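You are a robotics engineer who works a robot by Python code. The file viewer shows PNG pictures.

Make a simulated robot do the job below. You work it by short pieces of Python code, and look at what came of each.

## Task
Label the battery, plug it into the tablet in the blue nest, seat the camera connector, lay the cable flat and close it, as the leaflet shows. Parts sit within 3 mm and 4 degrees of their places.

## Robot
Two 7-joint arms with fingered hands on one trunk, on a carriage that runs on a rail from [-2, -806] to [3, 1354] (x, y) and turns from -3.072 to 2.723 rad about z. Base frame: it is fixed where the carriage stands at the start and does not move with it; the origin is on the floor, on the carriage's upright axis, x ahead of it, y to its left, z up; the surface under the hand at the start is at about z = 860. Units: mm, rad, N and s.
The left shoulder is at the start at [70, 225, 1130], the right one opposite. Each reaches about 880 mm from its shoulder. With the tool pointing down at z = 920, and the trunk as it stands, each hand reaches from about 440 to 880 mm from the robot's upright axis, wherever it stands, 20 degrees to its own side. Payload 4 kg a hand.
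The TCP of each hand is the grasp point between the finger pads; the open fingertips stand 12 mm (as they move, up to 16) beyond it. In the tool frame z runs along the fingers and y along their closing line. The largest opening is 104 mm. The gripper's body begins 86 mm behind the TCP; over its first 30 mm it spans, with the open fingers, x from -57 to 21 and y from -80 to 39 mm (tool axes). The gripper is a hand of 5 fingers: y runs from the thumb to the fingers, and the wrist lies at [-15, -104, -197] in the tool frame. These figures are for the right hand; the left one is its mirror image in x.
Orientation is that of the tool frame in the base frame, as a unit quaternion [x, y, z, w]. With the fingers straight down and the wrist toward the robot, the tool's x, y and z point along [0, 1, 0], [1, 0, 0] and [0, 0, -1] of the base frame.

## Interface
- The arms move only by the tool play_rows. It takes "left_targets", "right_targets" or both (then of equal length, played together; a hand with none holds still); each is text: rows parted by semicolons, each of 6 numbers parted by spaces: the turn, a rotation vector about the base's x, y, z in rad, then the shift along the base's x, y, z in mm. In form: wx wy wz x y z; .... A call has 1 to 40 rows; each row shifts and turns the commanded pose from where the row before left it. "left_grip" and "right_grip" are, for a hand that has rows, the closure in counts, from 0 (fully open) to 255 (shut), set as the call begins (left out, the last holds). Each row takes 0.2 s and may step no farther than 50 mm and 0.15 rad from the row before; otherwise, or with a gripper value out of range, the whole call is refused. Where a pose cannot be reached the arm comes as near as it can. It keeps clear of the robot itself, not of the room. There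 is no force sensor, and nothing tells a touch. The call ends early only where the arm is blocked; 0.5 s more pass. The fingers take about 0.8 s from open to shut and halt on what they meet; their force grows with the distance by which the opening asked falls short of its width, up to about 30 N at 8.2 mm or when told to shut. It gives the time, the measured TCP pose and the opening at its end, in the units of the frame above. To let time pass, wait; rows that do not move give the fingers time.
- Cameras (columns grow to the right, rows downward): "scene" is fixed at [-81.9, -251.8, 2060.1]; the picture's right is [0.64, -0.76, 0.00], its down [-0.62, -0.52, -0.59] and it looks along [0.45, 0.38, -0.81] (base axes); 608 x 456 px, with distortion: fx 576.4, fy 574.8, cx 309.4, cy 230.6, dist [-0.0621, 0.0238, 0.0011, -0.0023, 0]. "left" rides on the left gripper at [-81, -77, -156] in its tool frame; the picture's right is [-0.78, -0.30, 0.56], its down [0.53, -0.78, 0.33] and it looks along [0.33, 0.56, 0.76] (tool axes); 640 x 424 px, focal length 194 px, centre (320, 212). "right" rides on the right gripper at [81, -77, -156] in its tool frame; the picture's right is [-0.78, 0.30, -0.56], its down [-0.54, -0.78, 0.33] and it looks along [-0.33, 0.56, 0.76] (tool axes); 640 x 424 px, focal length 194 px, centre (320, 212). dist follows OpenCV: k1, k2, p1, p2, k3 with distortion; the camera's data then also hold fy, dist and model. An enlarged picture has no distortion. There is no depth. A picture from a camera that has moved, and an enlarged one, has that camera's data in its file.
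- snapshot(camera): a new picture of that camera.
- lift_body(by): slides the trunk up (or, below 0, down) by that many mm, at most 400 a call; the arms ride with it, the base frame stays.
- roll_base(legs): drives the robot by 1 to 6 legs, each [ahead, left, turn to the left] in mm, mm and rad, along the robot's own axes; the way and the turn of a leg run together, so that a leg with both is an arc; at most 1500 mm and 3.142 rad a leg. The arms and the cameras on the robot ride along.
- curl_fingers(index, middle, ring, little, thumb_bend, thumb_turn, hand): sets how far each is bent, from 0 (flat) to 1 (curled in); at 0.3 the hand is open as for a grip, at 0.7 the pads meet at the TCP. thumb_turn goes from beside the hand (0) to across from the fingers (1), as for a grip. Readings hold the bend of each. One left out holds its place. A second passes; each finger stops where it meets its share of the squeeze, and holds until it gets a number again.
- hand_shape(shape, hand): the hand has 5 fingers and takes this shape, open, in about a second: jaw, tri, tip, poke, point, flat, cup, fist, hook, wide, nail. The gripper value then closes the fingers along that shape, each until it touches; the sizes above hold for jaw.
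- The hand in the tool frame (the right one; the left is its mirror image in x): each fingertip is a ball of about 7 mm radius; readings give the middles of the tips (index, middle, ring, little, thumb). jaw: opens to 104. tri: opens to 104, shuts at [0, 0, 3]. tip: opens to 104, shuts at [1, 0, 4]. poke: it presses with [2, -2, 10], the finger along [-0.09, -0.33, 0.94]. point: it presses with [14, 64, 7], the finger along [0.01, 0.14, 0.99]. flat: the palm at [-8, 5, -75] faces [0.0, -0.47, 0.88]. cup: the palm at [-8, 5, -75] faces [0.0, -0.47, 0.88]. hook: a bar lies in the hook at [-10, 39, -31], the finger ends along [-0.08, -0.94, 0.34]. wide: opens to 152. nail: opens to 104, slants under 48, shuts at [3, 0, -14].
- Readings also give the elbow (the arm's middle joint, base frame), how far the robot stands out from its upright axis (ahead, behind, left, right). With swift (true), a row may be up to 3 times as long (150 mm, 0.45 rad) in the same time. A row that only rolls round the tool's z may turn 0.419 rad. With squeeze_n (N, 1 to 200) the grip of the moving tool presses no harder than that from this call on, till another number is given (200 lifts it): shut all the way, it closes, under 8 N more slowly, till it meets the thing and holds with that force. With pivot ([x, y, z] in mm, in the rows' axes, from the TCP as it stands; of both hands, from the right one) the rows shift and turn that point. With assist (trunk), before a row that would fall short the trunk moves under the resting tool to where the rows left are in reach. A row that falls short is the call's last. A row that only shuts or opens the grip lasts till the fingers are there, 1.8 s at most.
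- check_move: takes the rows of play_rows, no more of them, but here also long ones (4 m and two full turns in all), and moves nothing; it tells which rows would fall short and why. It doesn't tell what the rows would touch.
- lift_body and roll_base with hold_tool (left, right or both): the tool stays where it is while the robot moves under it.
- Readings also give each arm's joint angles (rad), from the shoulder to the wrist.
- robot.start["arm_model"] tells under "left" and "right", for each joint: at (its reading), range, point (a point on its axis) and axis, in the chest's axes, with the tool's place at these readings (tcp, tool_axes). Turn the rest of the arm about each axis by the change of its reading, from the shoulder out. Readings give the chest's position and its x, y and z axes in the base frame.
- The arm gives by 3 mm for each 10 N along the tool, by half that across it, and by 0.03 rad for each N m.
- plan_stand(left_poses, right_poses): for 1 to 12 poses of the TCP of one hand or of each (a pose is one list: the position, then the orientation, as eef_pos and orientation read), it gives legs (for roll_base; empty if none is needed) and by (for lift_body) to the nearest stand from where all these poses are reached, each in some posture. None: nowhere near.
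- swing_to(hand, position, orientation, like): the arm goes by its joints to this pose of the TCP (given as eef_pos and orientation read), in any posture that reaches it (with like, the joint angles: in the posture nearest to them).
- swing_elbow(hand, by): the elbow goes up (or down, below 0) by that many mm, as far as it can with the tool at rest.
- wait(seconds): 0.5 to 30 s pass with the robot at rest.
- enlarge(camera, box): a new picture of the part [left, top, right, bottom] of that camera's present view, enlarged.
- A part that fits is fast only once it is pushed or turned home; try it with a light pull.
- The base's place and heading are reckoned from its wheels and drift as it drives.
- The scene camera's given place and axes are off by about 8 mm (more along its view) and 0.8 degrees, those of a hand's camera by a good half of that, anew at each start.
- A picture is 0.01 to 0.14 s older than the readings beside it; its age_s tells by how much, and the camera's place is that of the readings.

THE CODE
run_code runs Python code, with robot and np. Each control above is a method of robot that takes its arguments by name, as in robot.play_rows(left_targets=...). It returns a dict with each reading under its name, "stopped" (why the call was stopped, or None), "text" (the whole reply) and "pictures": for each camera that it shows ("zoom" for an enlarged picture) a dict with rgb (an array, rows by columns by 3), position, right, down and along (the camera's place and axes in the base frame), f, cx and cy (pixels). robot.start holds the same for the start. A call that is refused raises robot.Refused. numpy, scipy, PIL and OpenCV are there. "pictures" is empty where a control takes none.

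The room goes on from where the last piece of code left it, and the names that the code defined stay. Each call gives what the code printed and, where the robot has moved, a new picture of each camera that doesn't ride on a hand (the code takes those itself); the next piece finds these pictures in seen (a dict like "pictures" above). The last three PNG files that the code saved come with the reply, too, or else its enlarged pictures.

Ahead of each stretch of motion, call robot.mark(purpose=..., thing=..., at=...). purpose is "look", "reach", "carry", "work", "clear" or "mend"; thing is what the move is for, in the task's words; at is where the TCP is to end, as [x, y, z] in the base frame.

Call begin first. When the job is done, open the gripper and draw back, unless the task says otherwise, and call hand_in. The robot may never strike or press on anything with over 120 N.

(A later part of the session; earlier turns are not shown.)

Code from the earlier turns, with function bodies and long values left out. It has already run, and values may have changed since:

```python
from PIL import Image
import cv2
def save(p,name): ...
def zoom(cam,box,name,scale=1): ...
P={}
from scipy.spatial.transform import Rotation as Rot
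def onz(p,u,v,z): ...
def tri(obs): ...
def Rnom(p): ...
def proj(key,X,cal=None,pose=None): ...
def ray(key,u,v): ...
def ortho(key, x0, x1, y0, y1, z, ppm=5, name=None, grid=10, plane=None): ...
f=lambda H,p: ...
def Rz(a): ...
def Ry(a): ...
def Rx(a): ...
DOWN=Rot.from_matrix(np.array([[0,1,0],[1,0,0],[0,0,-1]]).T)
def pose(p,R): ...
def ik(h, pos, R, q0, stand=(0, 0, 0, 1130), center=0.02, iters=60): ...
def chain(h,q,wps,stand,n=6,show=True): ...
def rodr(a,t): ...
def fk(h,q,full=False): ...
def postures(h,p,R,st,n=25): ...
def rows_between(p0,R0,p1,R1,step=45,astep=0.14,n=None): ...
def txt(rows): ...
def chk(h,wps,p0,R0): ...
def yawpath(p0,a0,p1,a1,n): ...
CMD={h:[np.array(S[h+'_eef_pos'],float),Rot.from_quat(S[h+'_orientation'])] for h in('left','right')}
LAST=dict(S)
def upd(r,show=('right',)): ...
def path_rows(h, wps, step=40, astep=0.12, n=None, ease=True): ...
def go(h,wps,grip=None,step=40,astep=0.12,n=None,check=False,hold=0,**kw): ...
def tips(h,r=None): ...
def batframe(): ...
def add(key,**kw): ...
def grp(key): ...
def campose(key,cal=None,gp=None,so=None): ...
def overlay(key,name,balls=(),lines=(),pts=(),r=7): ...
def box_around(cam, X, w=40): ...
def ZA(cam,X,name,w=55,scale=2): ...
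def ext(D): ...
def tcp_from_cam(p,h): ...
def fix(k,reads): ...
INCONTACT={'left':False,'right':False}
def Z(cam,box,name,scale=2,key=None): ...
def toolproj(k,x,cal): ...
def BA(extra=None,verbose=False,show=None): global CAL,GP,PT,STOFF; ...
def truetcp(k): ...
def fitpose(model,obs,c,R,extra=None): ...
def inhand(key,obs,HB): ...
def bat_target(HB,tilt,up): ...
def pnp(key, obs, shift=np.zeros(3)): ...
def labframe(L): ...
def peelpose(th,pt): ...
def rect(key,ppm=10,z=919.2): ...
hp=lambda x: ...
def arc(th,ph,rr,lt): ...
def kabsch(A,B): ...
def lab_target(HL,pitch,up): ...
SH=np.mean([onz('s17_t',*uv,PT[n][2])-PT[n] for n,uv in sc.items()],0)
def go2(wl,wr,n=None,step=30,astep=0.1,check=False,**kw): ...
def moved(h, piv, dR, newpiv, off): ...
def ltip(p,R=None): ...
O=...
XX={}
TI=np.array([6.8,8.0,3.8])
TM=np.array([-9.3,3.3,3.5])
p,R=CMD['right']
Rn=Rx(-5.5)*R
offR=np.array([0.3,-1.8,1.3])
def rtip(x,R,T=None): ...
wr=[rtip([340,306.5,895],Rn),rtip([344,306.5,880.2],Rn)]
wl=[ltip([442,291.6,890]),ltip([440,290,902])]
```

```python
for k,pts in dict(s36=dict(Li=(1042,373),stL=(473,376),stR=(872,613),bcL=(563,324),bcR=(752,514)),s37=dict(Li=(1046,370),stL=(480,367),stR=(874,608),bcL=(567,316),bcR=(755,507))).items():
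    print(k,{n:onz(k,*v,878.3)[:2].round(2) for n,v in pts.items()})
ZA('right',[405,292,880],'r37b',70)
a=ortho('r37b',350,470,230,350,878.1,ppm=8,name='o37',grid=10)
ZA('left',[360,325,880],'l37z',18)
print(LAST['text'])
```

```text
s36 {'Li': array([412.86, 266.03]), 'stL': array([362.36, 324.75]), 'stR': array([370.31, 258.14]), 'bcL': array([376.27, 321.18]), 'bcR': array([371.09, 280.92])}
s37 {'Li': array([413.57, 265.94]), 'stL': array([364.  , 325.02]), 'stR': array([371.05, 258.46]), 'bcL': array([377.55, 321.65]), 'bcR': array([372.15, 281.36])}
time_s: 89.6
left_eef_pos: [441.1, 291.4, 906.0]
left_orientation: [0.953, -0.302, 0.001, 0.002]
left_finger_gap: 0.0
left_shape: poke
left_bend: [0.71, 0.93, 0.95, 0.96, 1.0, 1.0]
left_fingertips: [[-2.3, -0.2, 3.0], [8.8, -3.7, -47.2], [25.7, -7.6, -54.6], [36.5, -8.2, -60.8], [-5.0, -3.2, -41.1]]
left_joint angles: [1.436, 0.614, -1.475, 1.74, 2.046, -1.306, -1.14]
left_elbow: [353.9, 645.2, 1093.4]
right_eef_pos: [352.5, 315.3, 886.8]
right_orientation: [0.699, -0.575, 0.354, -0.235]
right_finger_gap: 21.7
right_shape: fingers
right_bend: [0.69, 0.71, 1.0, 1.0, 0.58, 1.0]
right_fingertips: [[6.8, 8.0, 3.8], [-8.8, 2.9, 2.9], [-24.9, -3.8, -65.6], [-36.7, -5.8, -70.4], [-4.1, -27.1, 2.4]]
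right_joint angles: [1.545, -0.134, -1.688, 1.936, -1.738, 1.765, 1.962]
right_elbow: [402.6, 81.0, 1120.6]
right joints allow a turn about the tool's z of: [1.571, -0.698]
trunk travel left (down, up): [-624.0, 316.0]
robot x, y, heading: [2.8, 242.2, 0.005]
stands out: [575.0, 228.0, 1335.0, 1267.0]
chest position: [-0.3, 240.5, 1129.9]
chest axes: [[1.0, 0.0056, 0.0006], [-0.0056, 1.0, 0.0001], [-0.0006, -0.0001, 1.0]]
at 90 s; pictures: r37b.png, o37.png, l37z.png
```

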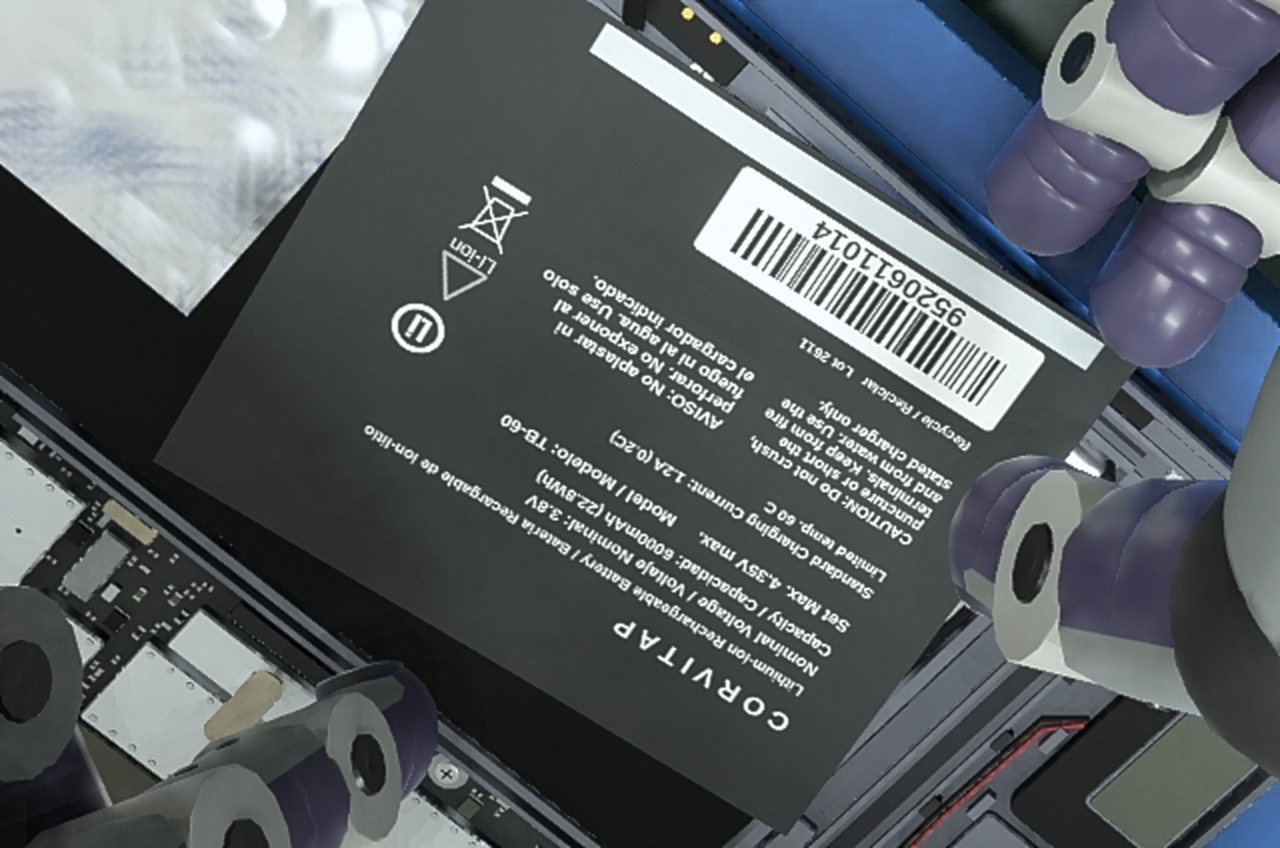

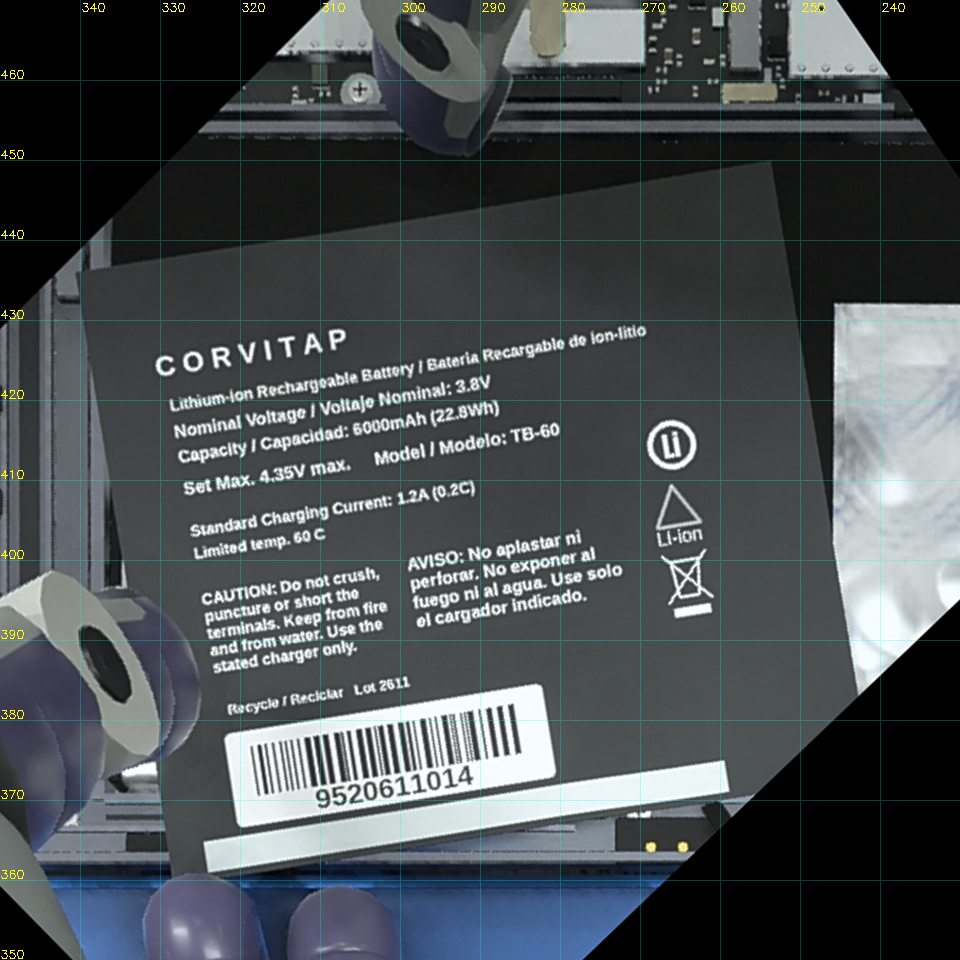

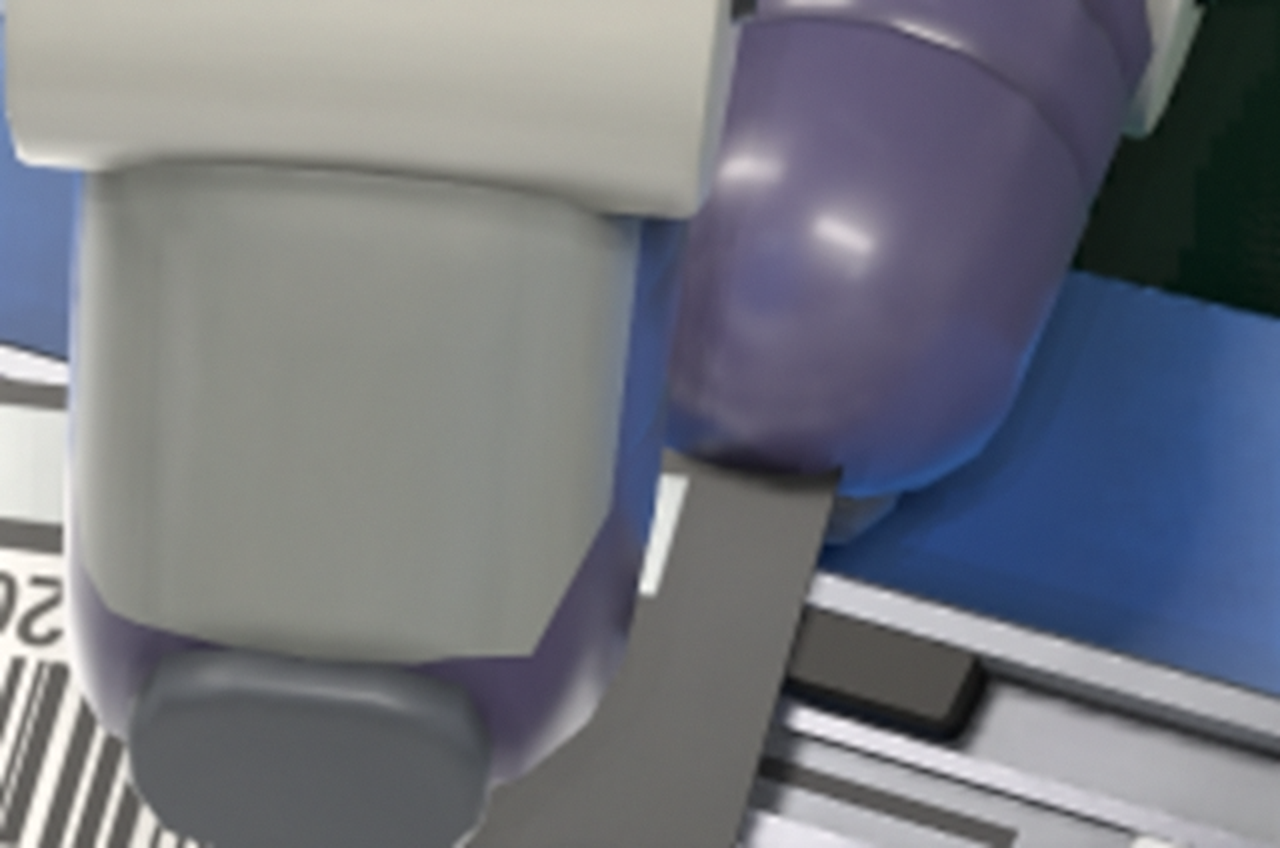

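```python
a=np.asarray(P['s36']['rgb']).astype(np.float32);b=np.asarray(P['s37']['rgb']).astype(np.float32)
print(a.shape,b.shape,P['s36']['cx'],P['s37']['cx'])
ga=cv2.cvtColor(a,cv2.COLOR_RGB2GRAY);gb=cv2.cvtColor(b,cv2.COLOR_RGB2GRAY)
def shift(ga,gb,u,v,w=18,s=2):
    u,v=u//s,v//s
    T=ga[max(v-w,0):v+w,u-w:u+w];S=gb[max(v-w-8,0):v+w+8,u-w-8:u+w+8]
    T4=cv2.resize(T,None,fx=4,fy=4,interpolation=cv2.INTER_CUBIC);S4=cv2.resize(S,None,fx=4,fy=4,interpolation=cv2.INTER_CUBIC)
    m=cv2.matchTemplate(S4,T4,cv2.TM_CCOEFF_NORMED);_,mx,_,l=cv2.minMaxLoc(m)
    return np.array([l[0]/4-8,l[1]/4-8])*s,round(mx,2)
for n,(u,v) in dict(Li=(1042,373),bin=(968,462),bc=(660,430),txt=(680,290),cell=(1130,600),cell2=(1100,700),pins=(800,610),frame=(1110,850)).items():
    try:
        d,m=shift(ga,gb,u,v);print(n,d,m,(onz('s37',u+d[0],v+d[1],878)-onz('s36',u,v,878)).round(2))
    except Exception as e: print(n,e)
Image.fromarray(np.clip(np.stack([ga,gb,gb],-1),0,255).astype(np.uint8)).resize((1216,908),Image.LANCZOS).save('d.png')
```

```text
(454, 608, 3) (454, 608, 3) 923.2 923.2
Li [ 4.5 -4.5] 1.0 [0.93 0.01 0.  ]
bin [ 3.5 -5. ] 0.99 [0.89 0.17 0.  ]
bc [ 4. -7.] 0.99 [1.15 0.35 0.  ]
txt [ 5.5 -7. ] 0.98 [1.31 0.2  0.  ]
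cell [ 2. -4.] 1.0 [0.63 0.21 0.  ]
cell2 [ 1.5 -4. ] 1.0 [0.58 0.26 0.  ]
pins [ 0.  -0.5] 0.81 [0.06 0.05 0.  ]
frame [0. 0.] 0.99 [0. 0. 0.]
at 90 s; pictures: d.png
```

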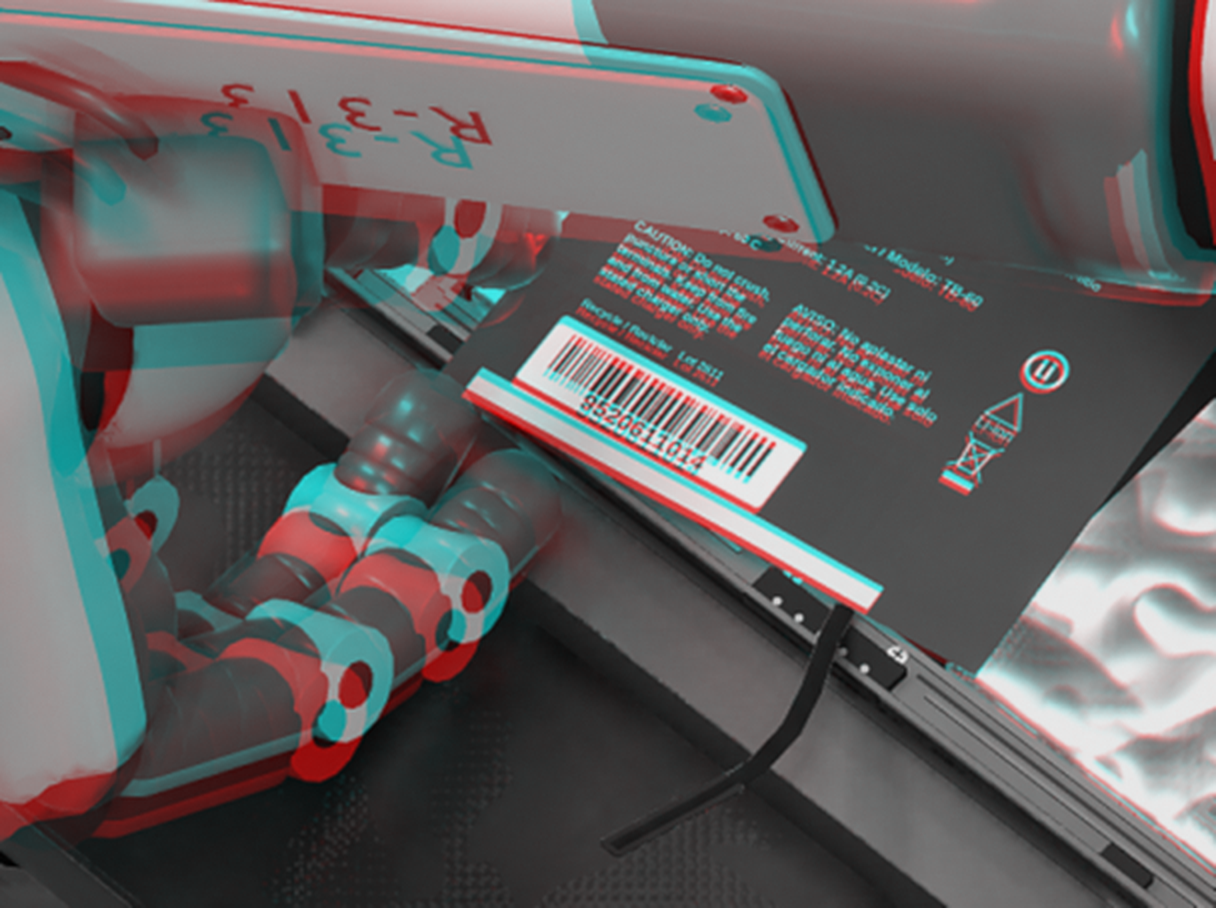

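```python
print('mid ball',*tri([('r37',930,450),('s37',420,425)]),'idx',*tri([('r37',742,255),('s37',507,503)]))
print('NL',onz('l37z',840,468,879.6))
for j in robot.start['arm_model']['right']['joints'] if 'joints' in robot.start['arm_model']['right'] else []: print(j['range'])
e1=np.array([np.cos(np.radians(9.7)),np.sin(np.radians(9.7)),0]);e2=np.array([-e1[1],e1[0],0]);ez=np.array([0,0,1.])
p0,R0=CMD['right'];m0=p0+R0.apply(TM)   # commanded middle tip
def mpose(dx,dz,phi,dy=0):
    R=Rot.from_rotvec(-np.radians(phi)*e2)*R0
    return (m0+(dx+32.4)*e1+(dz-2.5)*ez+dy*e2-R.apply(TM),R)
arc=[mpose(-31.4,7.4,4,.3),mpose(-29.3,12.3,8,.6),mpose(-26.3,16.3,12,.6),mpose(-22.8,19.1,15,.6),mpose(-17.7,21,15,.6),mpose(-16,14,15,.6)]
go('right',arc,step=10,check=True)
go('left',[ltip([410,311,900]),ltip([403,314,890]),ltip([403,314,882.7])],step=15,check=True)
print(robot.start['arm_model']['right'].keys() if isinstance(robot.start['arm_model']['right'],dict) else None)
```

```text
mid ball [352.79 324.58 878.67] [0.75 0.75] idx [351.27 306.76 879.39] [0.67 0.67]
NL [357.6  329.45 879.6 ]
5 rows: every row is in reach
right fingertips at the last pose, as now bent (base frame): [[369.0, 311.0, 890.0], [369.0, 327.0, 892.0], [309.0, 348.0, 925.0], [306.0, 361.0, 926.0], [382.0, 328.0, 920.0]]
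5 rows: every row is in reach
left fingertips at the last pose, as now bent (base frame): [[403.0, 316.0, 884.0], [414.0, 313.0, 934.0], [429.0, 306.0, 942.0], [440.0, 301.0, 948.0], [402.0, 321.0, 928.0]]
dict_keys(['at', 'range', 'point', 'axis', 'slides', 'tcp', 'tool_axes'])
at 90 s; pictures: scene
```

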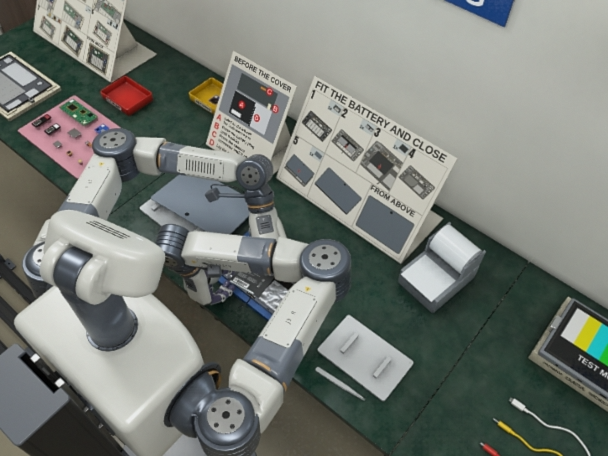

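```python
robot.mark(purpose='mend',thing='label',at=[356,316,897])
r=go('left',[ltip([413,308,898]),ltip([405,312.5,889]),ltip([405,312.5,882.7])],step=12)
INCONTACT['left']=True;INCONTACT['right']=True
r=go('right',arc[:2],n=4)
print(tips('right')[[0,1,4]],tips('left')[[0,4]])
ZA('right',[370,315,888],'r38',40);ZA('left',[365,320,888],'l38',35);ZA('scene',[365,300,880],'s38',35)
```

```text
left t 91.3 pos [406.1 312.6 889.1] err [-0.46 -0.79  2.4 ] rerr deg [-0.36 -0.01 -0.02] gap 0.0 
  q [ 1.39  0.72 -1.48  1.89  2.   -1.26 -1.11] bend [0.71, 0.93, 0.95, 0.96, 1.0, 1.0] 
  tips [[-2.4, -1.0, 3.3], [8.8, -3.7, -47.2], [25.7, -7.6, -54.6], [36.5, -8.2, -60.8], [-5.0, -3.2, -41.1]]
right t 92.7 pos [356.1 316.8 896.3] err [ 0.44 -1.97  1.23] rerr deg [ 0.11 -0.06  0.22] gap 21.7 
  q [ 1.52 -0.15 -1.69  1.99 -1.87  1.84  2.04] bend [0.69, 0.71, 1.0, 1.0, 0.58, 1.0] 
  tips [[6.8, 8.0, 3.8], [-9.8, 4.3, 5.1], [-24.9, -3.8, -65.6], [-36.7, -5.8, -70.4], [-4.1, -27.1, 2.4]]
[[355.48 308.26 889.13]
 [357.57 325.16 888.02]
 [372.23 326.28 916.48]] [[404.09 314.56 887.29]
 [403.88 317.59 930.18]]
at 93 s; pictures: scene, r38.png, l38.png, s38.png
```

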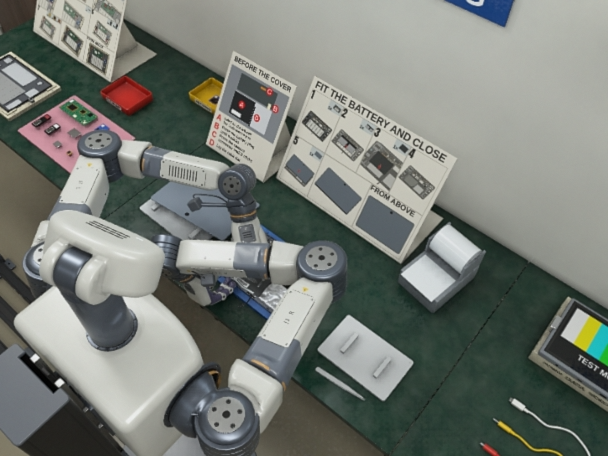

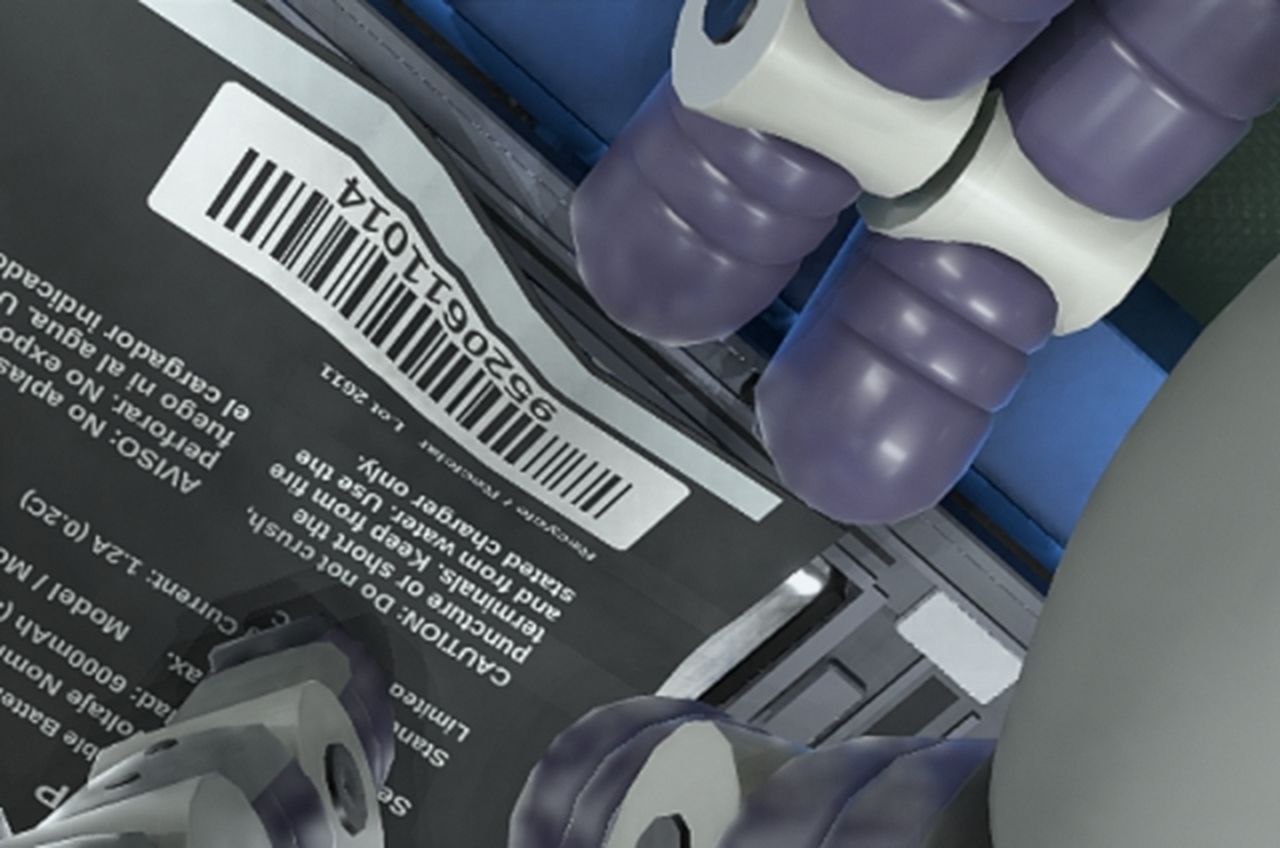

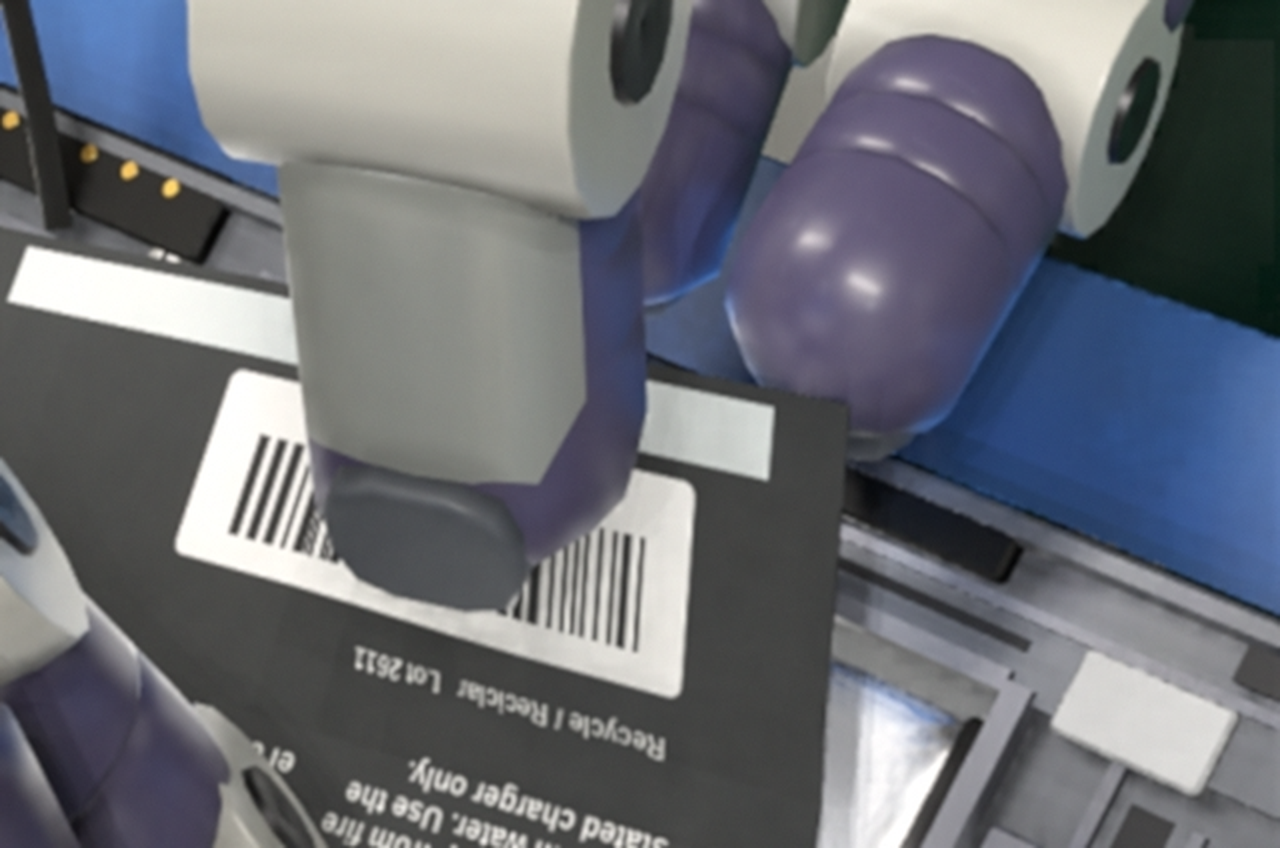

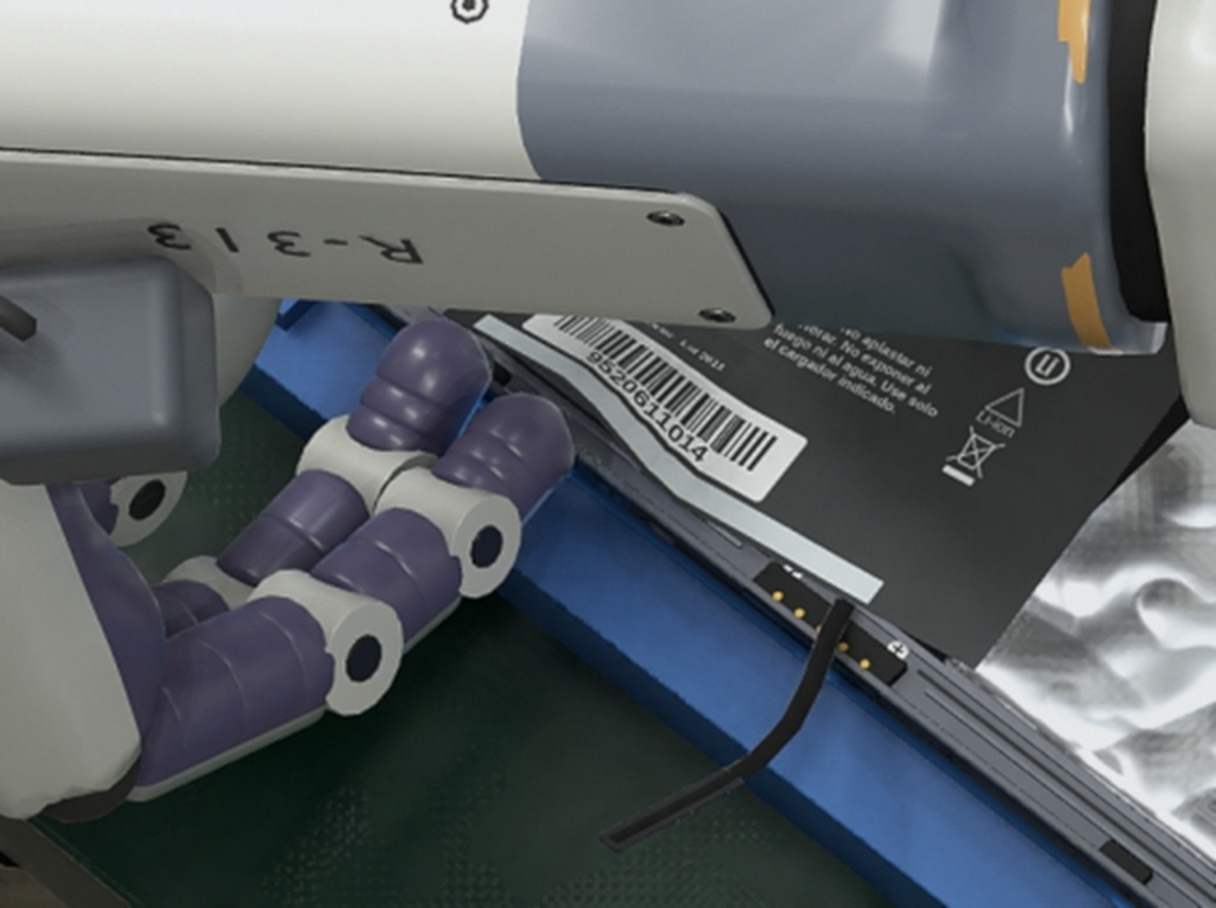

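```python
print('stL',*tri([('r38',783,499),('l38',774,406),('s38',485,317)]))
print('NL',*tri([('r38',848,528),('l38',847,402)]))
print('mid ball',*tri([('r38',868,412),('s38',432,376),('l38',850,310)]),'idx',*tri([('r38',678,238),('s38',521,447)]))
print('bcR',*tri([('r38',232,82),('l38',238,370),('s38',758,502)]))
```

```text
stL [364.4  324.68 889.95] [1.1  2.4  1.33]
NL [362.11 329.07 890.36] [1.67 1.67]
mid ball [356.39 324.91 886.94] [1.71 0.81 1.  ] idx [354.   305.63 892.71] [0.92 0.92]
bcR [372.83 281.4  879.06] [1.62 1.55 0.18]
at 93 s; pictures: none, as the robot has not moved
```

```python
robot.mark(purpose='mend',thing='label',at=[368,320,899])
r=go('right',arc[2:5]+[mpose(-16.2,17,15,.6),mpose(-15.5,13.5,15,.6)],n=7)
print(tips('right')[[0,1,4]],tips('left')[[0,4]])
ZA('right',[375,315,892],'r39',35);ZA('left',[370,320,892],'l39',35);ZA('scene',[365,300,885],'s39',30)
```

```text
right t 94.6 pos [368.5 320.5 897.5] err [ 0.01 -0.46  1.53] rerr deg [0.   0.25 0.24] gap 21.7 
  q [ 1.52 -0.17 -1.73  2.   -1.98  1.87  2.07] bend [0.69, 0.71, 1.0, 1.0, 0.58, 1.0] 
  tips [[6.8, 8.0, 3.8], [-8.5, 3.3, 2.8], [-24.9, -3.8, -65.6], [-36.7, -5.8, -70.4], [-4.1, -27.1, 2.4]]
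[[368.72 312.11 890.14]
 [369.3  328.05 891.73]
 [382.2  329.57 919.57]] [[403.58 315.29 885.79]
 [403.08 319.49 929.88]]
at 95 s; pictures: scene, r39.png, l39.png, s39.png
```

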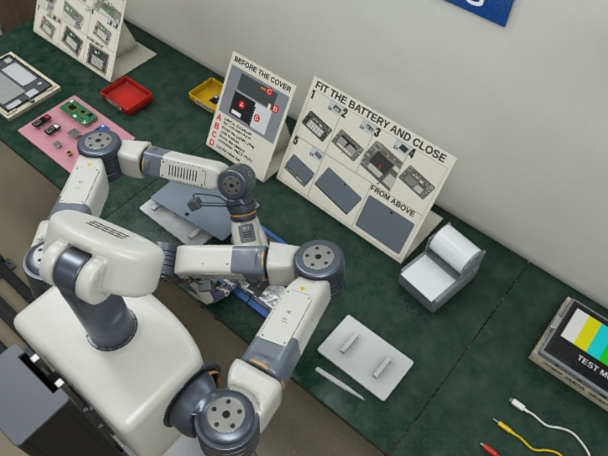

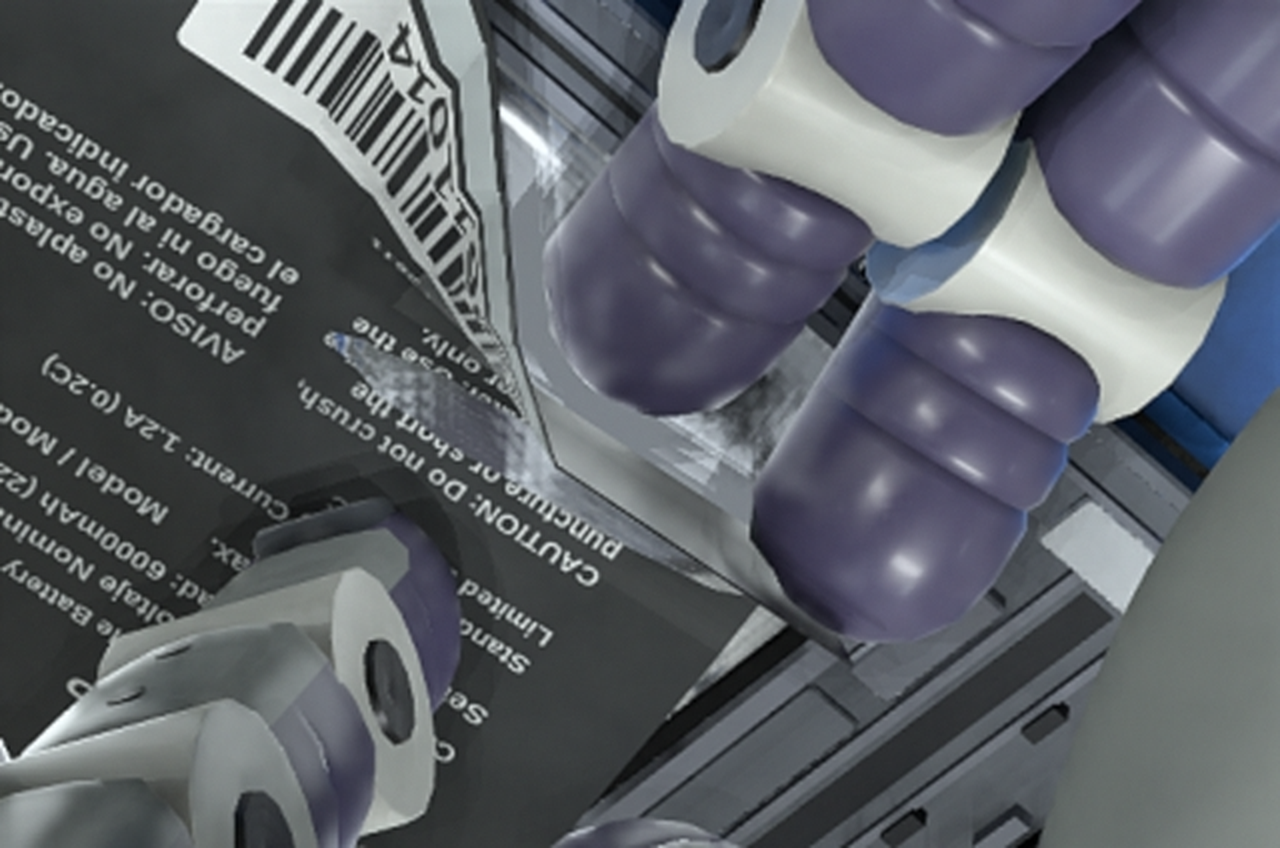

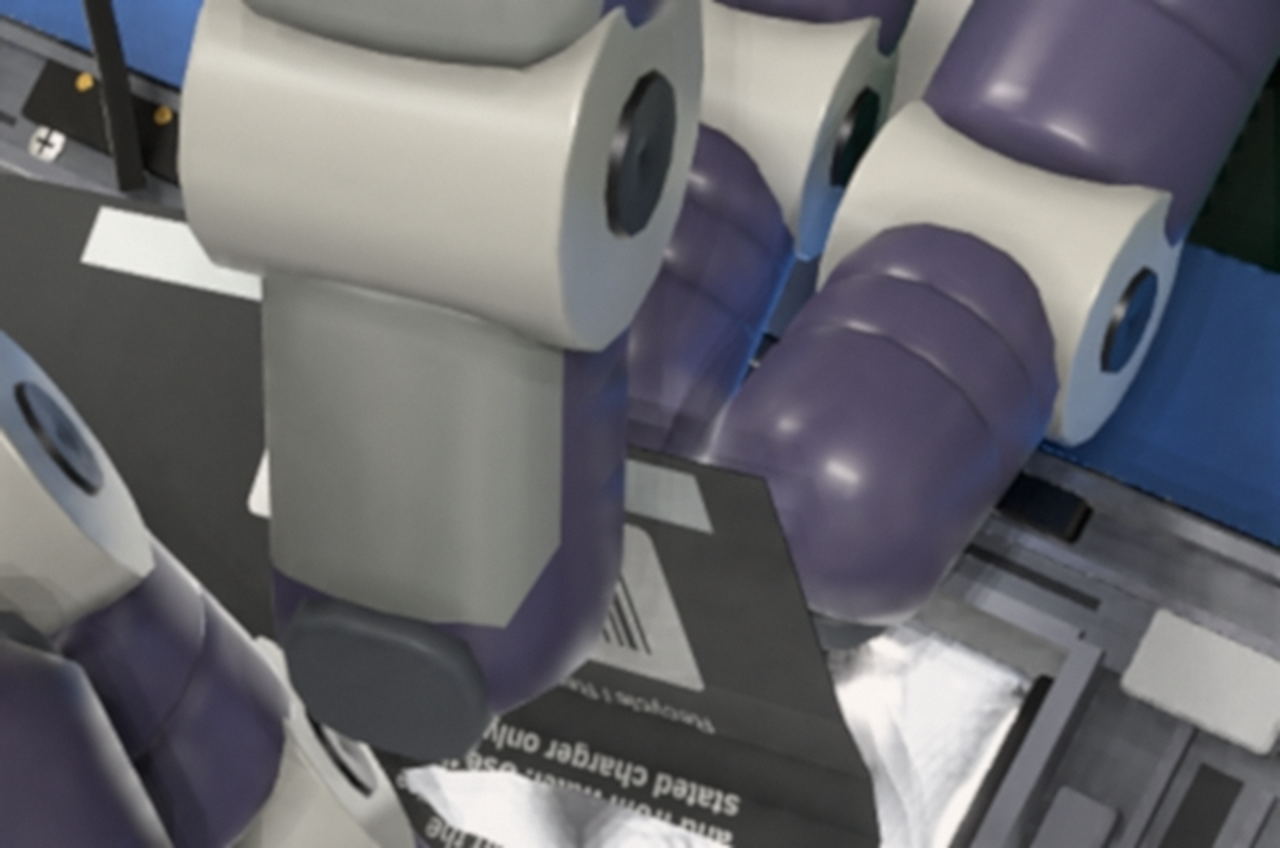

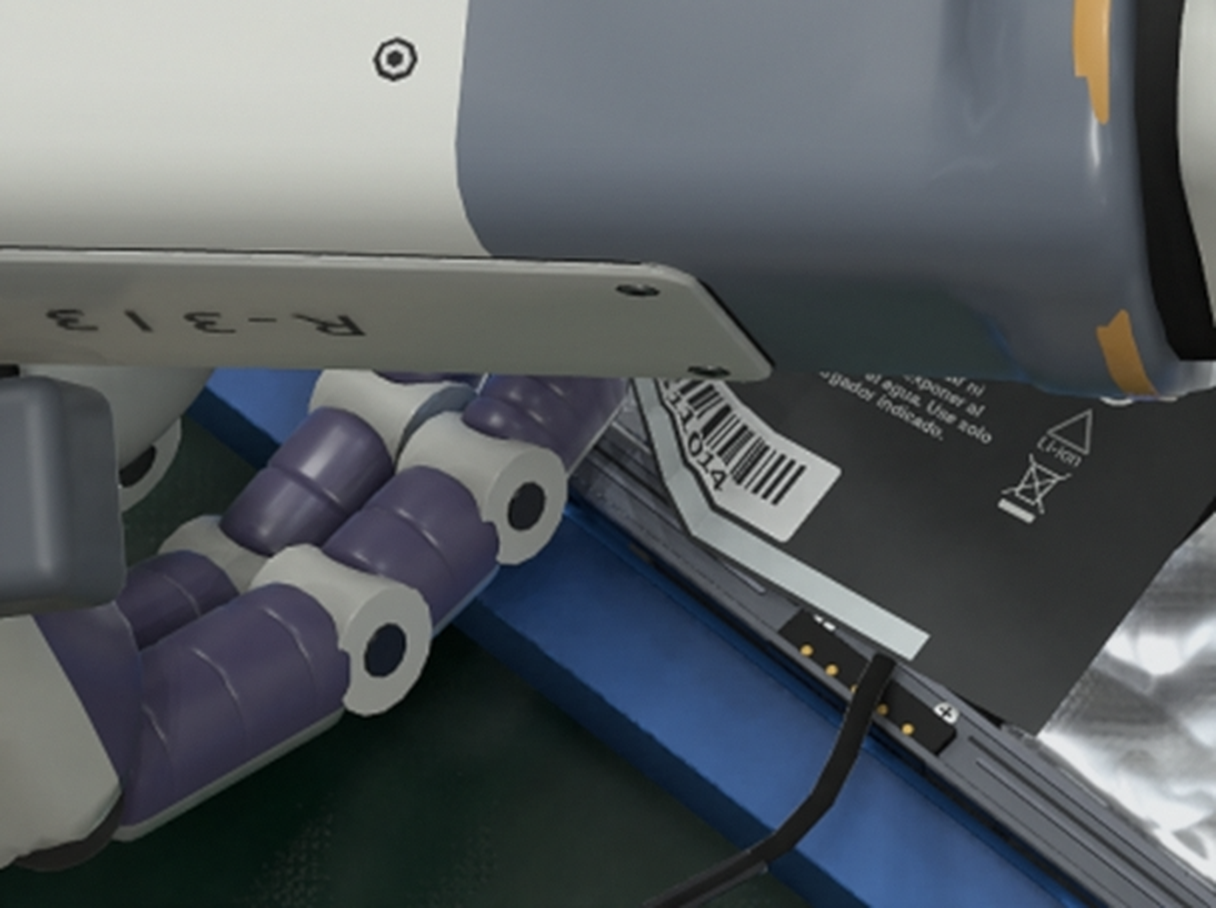

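```python
NLc=tri([('r39',850,660),('l39',765,478)]);print('NL',*NLc)
mb=tri([('r39',888,510),('l39',858,480)]);print('mid',*mb)
print('screw',*tri([('l39',45,143),('s39',946,711)]))
print('stR',*tri([('l39',101,207),('s39',912,659)]))
H=np.array([357.9,328.9,878.3])+25.7*e1
for n,x in dict(NL=NLc[0],mid=mb[0],midr=tips('right')[1],idx=tips('right')[0],th=tips('right')[4]).items(): print(n,np.round([(x-H)@e1,(x-H)@e2,(x-H)[2]],1))
# tips in the right picture
for n,t in zip(['idx','mid','thumb'],tips('right')[[0,1,4]]): print(n,proj('r39',t).round(),proj('l39',t).round())
print(robot.start['arm_model']['right']['range'],robot.start['arm_model']['left']['range'])
print([k for k in P])
```

```text
NL [371.42 331.   899.73] [1.5 1.5]
mid [368.78 329.61 889.92] [1.66 1.66]
screw [368.17 252.31 877.1 ] [0.83 0.83]
stR [370.63 259.98 877.14] [0.87 0.87]
NL [-12.   -0.2  21.4]
mid [-14.9  -1.1  11.6]
midr [-14.6  -2.8  13.4]
idx [-17.9 -18.4  11.8]
th [-1.6 -3.4 41.3]
idx [686. 307.] [578. 380.]
mid [885. 510.] [784. 481.]
thumb [654. 996.] [399. 557.]
[[-1.15192, 2.96706], [-0.40143, 2.56563], [-2.56563, 2.56563], [0.03491, 2.51327], [-2.86234, 2.86234], [-2.00713, 2.00713], [-3.00197, 3.00197]] [[-1.15192, 2.96706], [-0.40143, 2.56563], [-2.56563, 2.56563], [0.03491, 2.51327], [-2.86234, 2.86234], [-2.00713, 2.00713], [-3.00197, 3.00197]]
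['scene0', 'left0', 'right0', 'r_bat', 'r_lab', 'l_bat', 's_t1', 's_t2', 'l_t', 's_bat', 'r_t', 's_t', 's_cov', 'l_cov', 'l_lab', 's_p4', 's_pB', 'r_p4', 'right1', 'r1_bat', 'r1_lab', 's1_bat', '_t', 'r1_idx', 'r1_th', 'l1_hand', 'r2_bat', 'l2_hand', 'r3_bat', 'l3_hand', 'r3_idx', 'r4_bat', 'r5_bat', 'l5_hand', 'r5_idx', 'r6_bat', 'l6_hand', 'r6_idx', 'r7_bat', 'l7_hand', 's7_bat', 'l7_bat', 'a', 'b', 'r8_bat', 'l8', 'r9_bat', 'l9_hand', 'r9_idx', 'r10_bat', 'l10_hand', 'r11_bat', 'r12_bat', 'r13_bat', 'r13_c1', 'r13_c2', 'r14_bat', 's14_bat', 'r14_end', 's15_bat', 'r15_end', 's16_bat', 'r16_bat', 'r16_plug', 's16_plug', 'r16_cam', 'r17', 's17', 'r17_lab', 's17_t', 's17_cov', 'r18_lab', 's18', 'r19_lab', 's19', 's19z', 'r19z', 's19b', 'l19_cov', 'r20_lab', 's20', 'r21_lab', 's21', 'r22_lab', 's22', 'r23_lab', 'r23z', 'r23y', 's23', 's_lf', 'r24_lab', 'r25_lab', 'r25y', 'r26_lab', 's26', 'r27_lab', 'r28_lab', 'r28b', 'r28z', 's28', 'r29', 's29', 'r29z', 's29z', 'r30', 's30', 'r30z', 'l31_t', 'l31_cov', 'r32', 'l32', 's32', 'r32z', 'r33', 'l33', 's33', 'r34', 'l34', 's34', 'r34b', 'r34c', 'r35', 'l35', 's35', 'r36', 'l36', 's36', 'r37', 'l37', 's37', 'r37b', 'l37z', 'r38', 'l38', 's38', 'r39', 'l39', 's39']
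at 95 s; pictures: none, as the robot has not moved
```

```python
for k in ['r19_lab','r20_lab','r21_lab','r22_lab','r23_lab','r24_lab','r25_lab','r26_lab','r27_lab','r28_lab','r29','r30','r32','r33']:
    p,R=truetcp(k);z=R.apply([0,0,1]);x=R.apply([1,0,0]);print(k,p.round(1),'pitch',np.degrees(np.arcsin(-z[2])).round(1),'yaw',np.degrees(np.arctan2(z[1],z[0])).round(1),'x',x.round(2))
for k in ['r27_lab','r28_lab','r29']:
    p=P[k];im=Image.fromarray(np.asarray(p['rgb']).astype(np.uint8));im.resize((960,636),Image.LANCZOS).save(k+'_v.png')
```

```text
r19_lab [575.3 -24.6 925.8] pitch 0.2 yaw -9.3 x [-0.16 -0.99 -0.  ]
r20_lab [577.4 -25.5 922.8] pitch 0.2 yaw -9.3 x [-0.16 -0.99 -0.  ]
r21_lab [591.2 -28.4 918.8] pitch 0.3 yaw -9.3 x [-0.16 -0.99 -0.  ]
r22_lab [594.3 -28.6 931.6] pitch 48.5 yaw -9.0 x [-0.16 -0.99 -0.  ]
r23_lab [597.7 -29.2 937.3] pitch 55.4 yaw -9.1 x [-0.16 -0.99 -0.  ]
r24_lab [606.3 -30.8 941.5] pitch 82.3 yaw -7.0 x [-0.16 -0.99 -0.  ]
r25_lab [607.  -31.5 944.1] pitch 82.2 yaw -6.6 x [-0.16 -0.99 -0.01]
r26_lab [599.7  -0.1 917.4] pitch 0.1 yaw -9.2 x [-0.16 -0.99  0.  ]
r27_lab [600.1  -0.7 918.2] pitch 0.0 yaw -9.2 x [-0.16 -0.99  0.  ]
r28_lab [606.   -1.3 944.1] pitch 59.9 yaw -8.9 x [-0.15 -0.99  0.  ]
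r29 [577.6   9.9 974.6] pitch 25.2 yaw -6.5 x [-0.11 -0.99 -0.  ]
r30 [577.8  10.  974.5] pitch 25.3 yaw -6.6 x [-0.11 -0.99  0.  ]
r32 [385.4 320.9 920.3] pitch 31.9 yaw -1.0 x [ 0.07 -0.99  0.14]
r33 [391.7 320.9 907.5] pitch 40.0 yaw -1.8 x [ 0.08 -0.99  0.13]
at 95 s; pictures: r27_lab_v.png, r28_lab_v.png, r29_v.png
```

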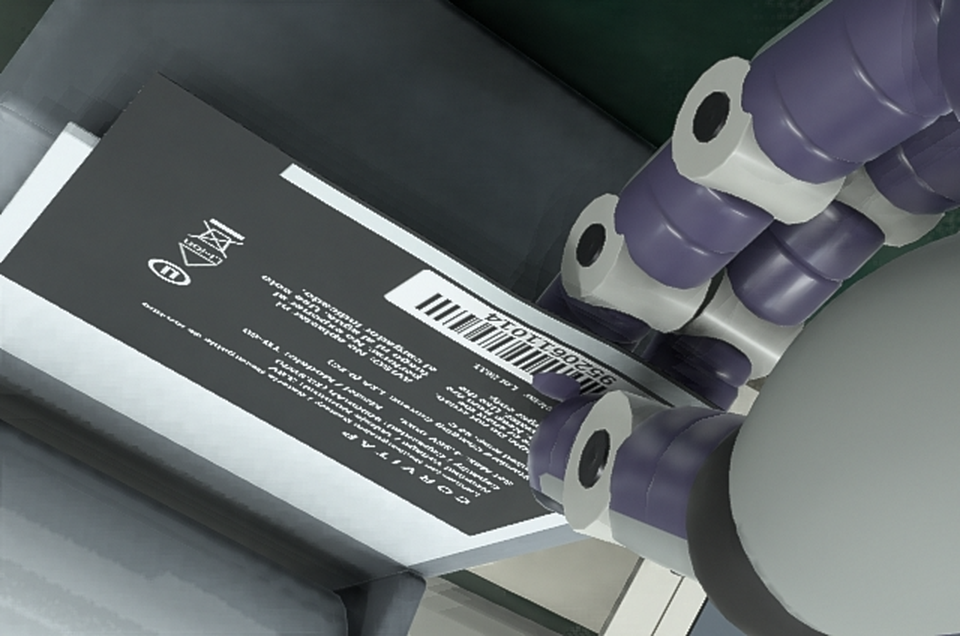

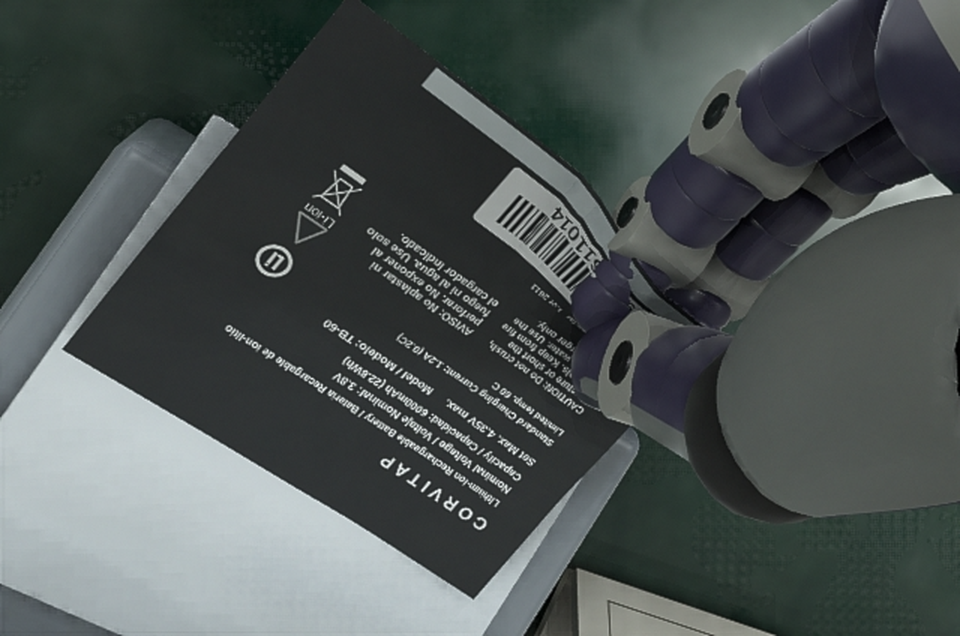

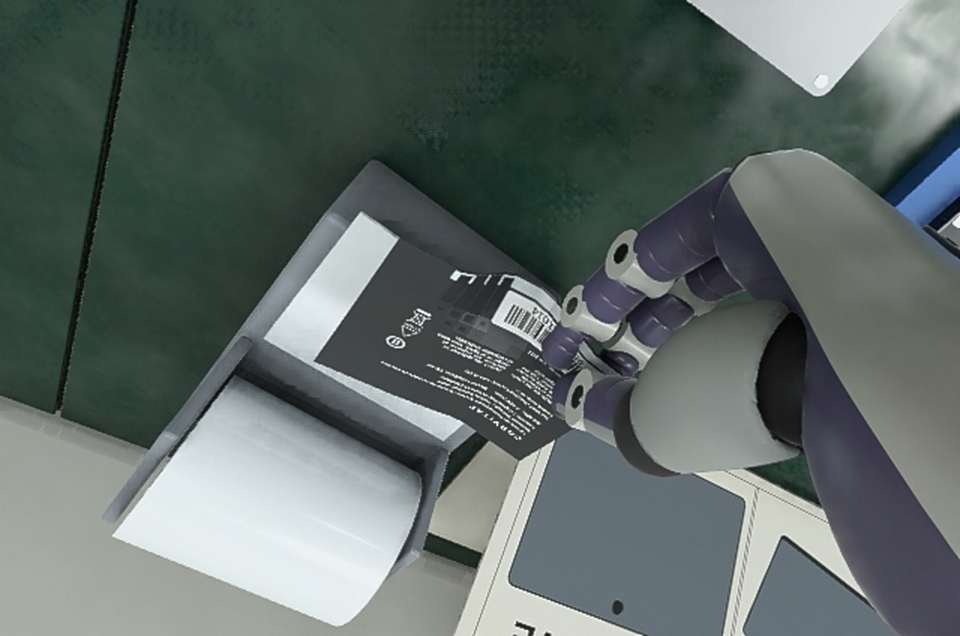

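```python
def segd(a,b,c,d):
    t=np.linspace(0,1,12)[:,None];A=a+(b-a)*t;B=c+(d-c)*t
    return np.min(np.linalg.norm(A[:,None]-B[None],axis=-1))
def caps(h,p,R):
    s=np.array([1 if h=='right' else -1,1,1.])
    L=dict(idx=([6,7,3],[8,30,-40],10),idx2=([8,30,-40],[8,22,-80],12),lit=([-42,25,-45],[-42,20,-80],12),palmA=([5,15,-85],[0,-65,-150],20),palmB=([-38,15,-85],[-30,-65,-150],20),
      th=([0,-12,3],[0,-40,-35],11),th2=([0,-40,-35],[0,-48,-85],22),cam=([81,-77,-156],[85,-90,-172],26),wr=([-15,-70,-150],[-15,-104,-197],42))
    return {k:(p+R.apply(np.array(a)*s),p+R.apply(np.array(b)*s),r) for k,(a,b,r) in L.items()}
def clear(wl,wr):
    A=caps('left',*wl);B=caps('right',*wr)
    return sorted([(round(segd(a[0],a[1],b[0],b[1])-a[2]-b[2]),ka,kb) for ka,a in A.items() for kb,b in B.items()])[:3]
print('now',clear(CMD['left'],CMD['right']))
RLy=lambda a:Rz(a)*DOWN
wl=[ltip([412,308,898],RLy(-128)),ltip([425,280,903],RLy(-150)),ltip([412,238,898],RLy(-172)),ltip([410,232,889],RLy(-175)),ltip([410,232,882.5],RLy(-175))]
wr=[mpose(-15.5,13.5,15,.4),mpose(-15.2,12,8,-.5),mpose(-14.6,10.3,-6,-1.5),mpose(-14.2,9.2,-13,-2),mpose(-14.1,8.9,-14,-2)]
for a,b in zip(wl,wr): print(clear(a,b))
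go2(wl,wr,n=9,check=True)
# peel poses
for dx,dz,ph in [(-14,30,-10),(-15,55,0),(0,35,0)]: print(clear(wl[-1],mpose(dx,dz,ph,-5)))
```

```text
now [(4, 'idx', 'th'), (7, 'idx', 'idx'), (12, 'idx2', 'th2')]
[(11, 'idx', 'th'), (18, 'idx', 'idx'), (19, 'idx2', 'th2')]
[(34, 'idx', 'th'), (34, 'idx2', 'th2'), (36, 'idx', 'th2')]
[(57, 'idx2', 'th2'), (58, 'idx', 'idx'), (59, 'idx', 'th2')]
[(60, 'idx', 'idx'), (62, 'idx2', 'th2'), (62, 'palmA', 'th2')]
[(59, 'idx', 'idx'), (61, 'idx2', 'idx'), (61, 'palmA', 'th2')]
9 every row is in reach
left fingertips at the last pose, as now bent (base frame): [[410.0, 233.0, 884.0], [415.0, 223.0, 934.0], [419.0, 207.0, 942.0], [422.0, 195.0, 948.0], [413.0, 238.0, 928.0]]
right fingertips at the last pose, as now bent (base frame): [[371.0, 309.0, 888.0], [372.0, 325.0, 887.0], [334.0, 350.0, 943.0], [332.0, 363.0, 944.0], [396.0, 328.0, 905.0]]
[(52, 'idx2', 'idx'), (53, 'idx', 'idx'), (54, 'palmA', 'th2')]
[(50, 'idx2', 'idx'), (52, 'idx', 'idx'), (55, 'palmA', 'th2')]
[(52, 'idx2', 'idx'), (53, 'palmA', 'th2'), (54, 'idx', 'idx')]
at 95 s; pictures: scene
```

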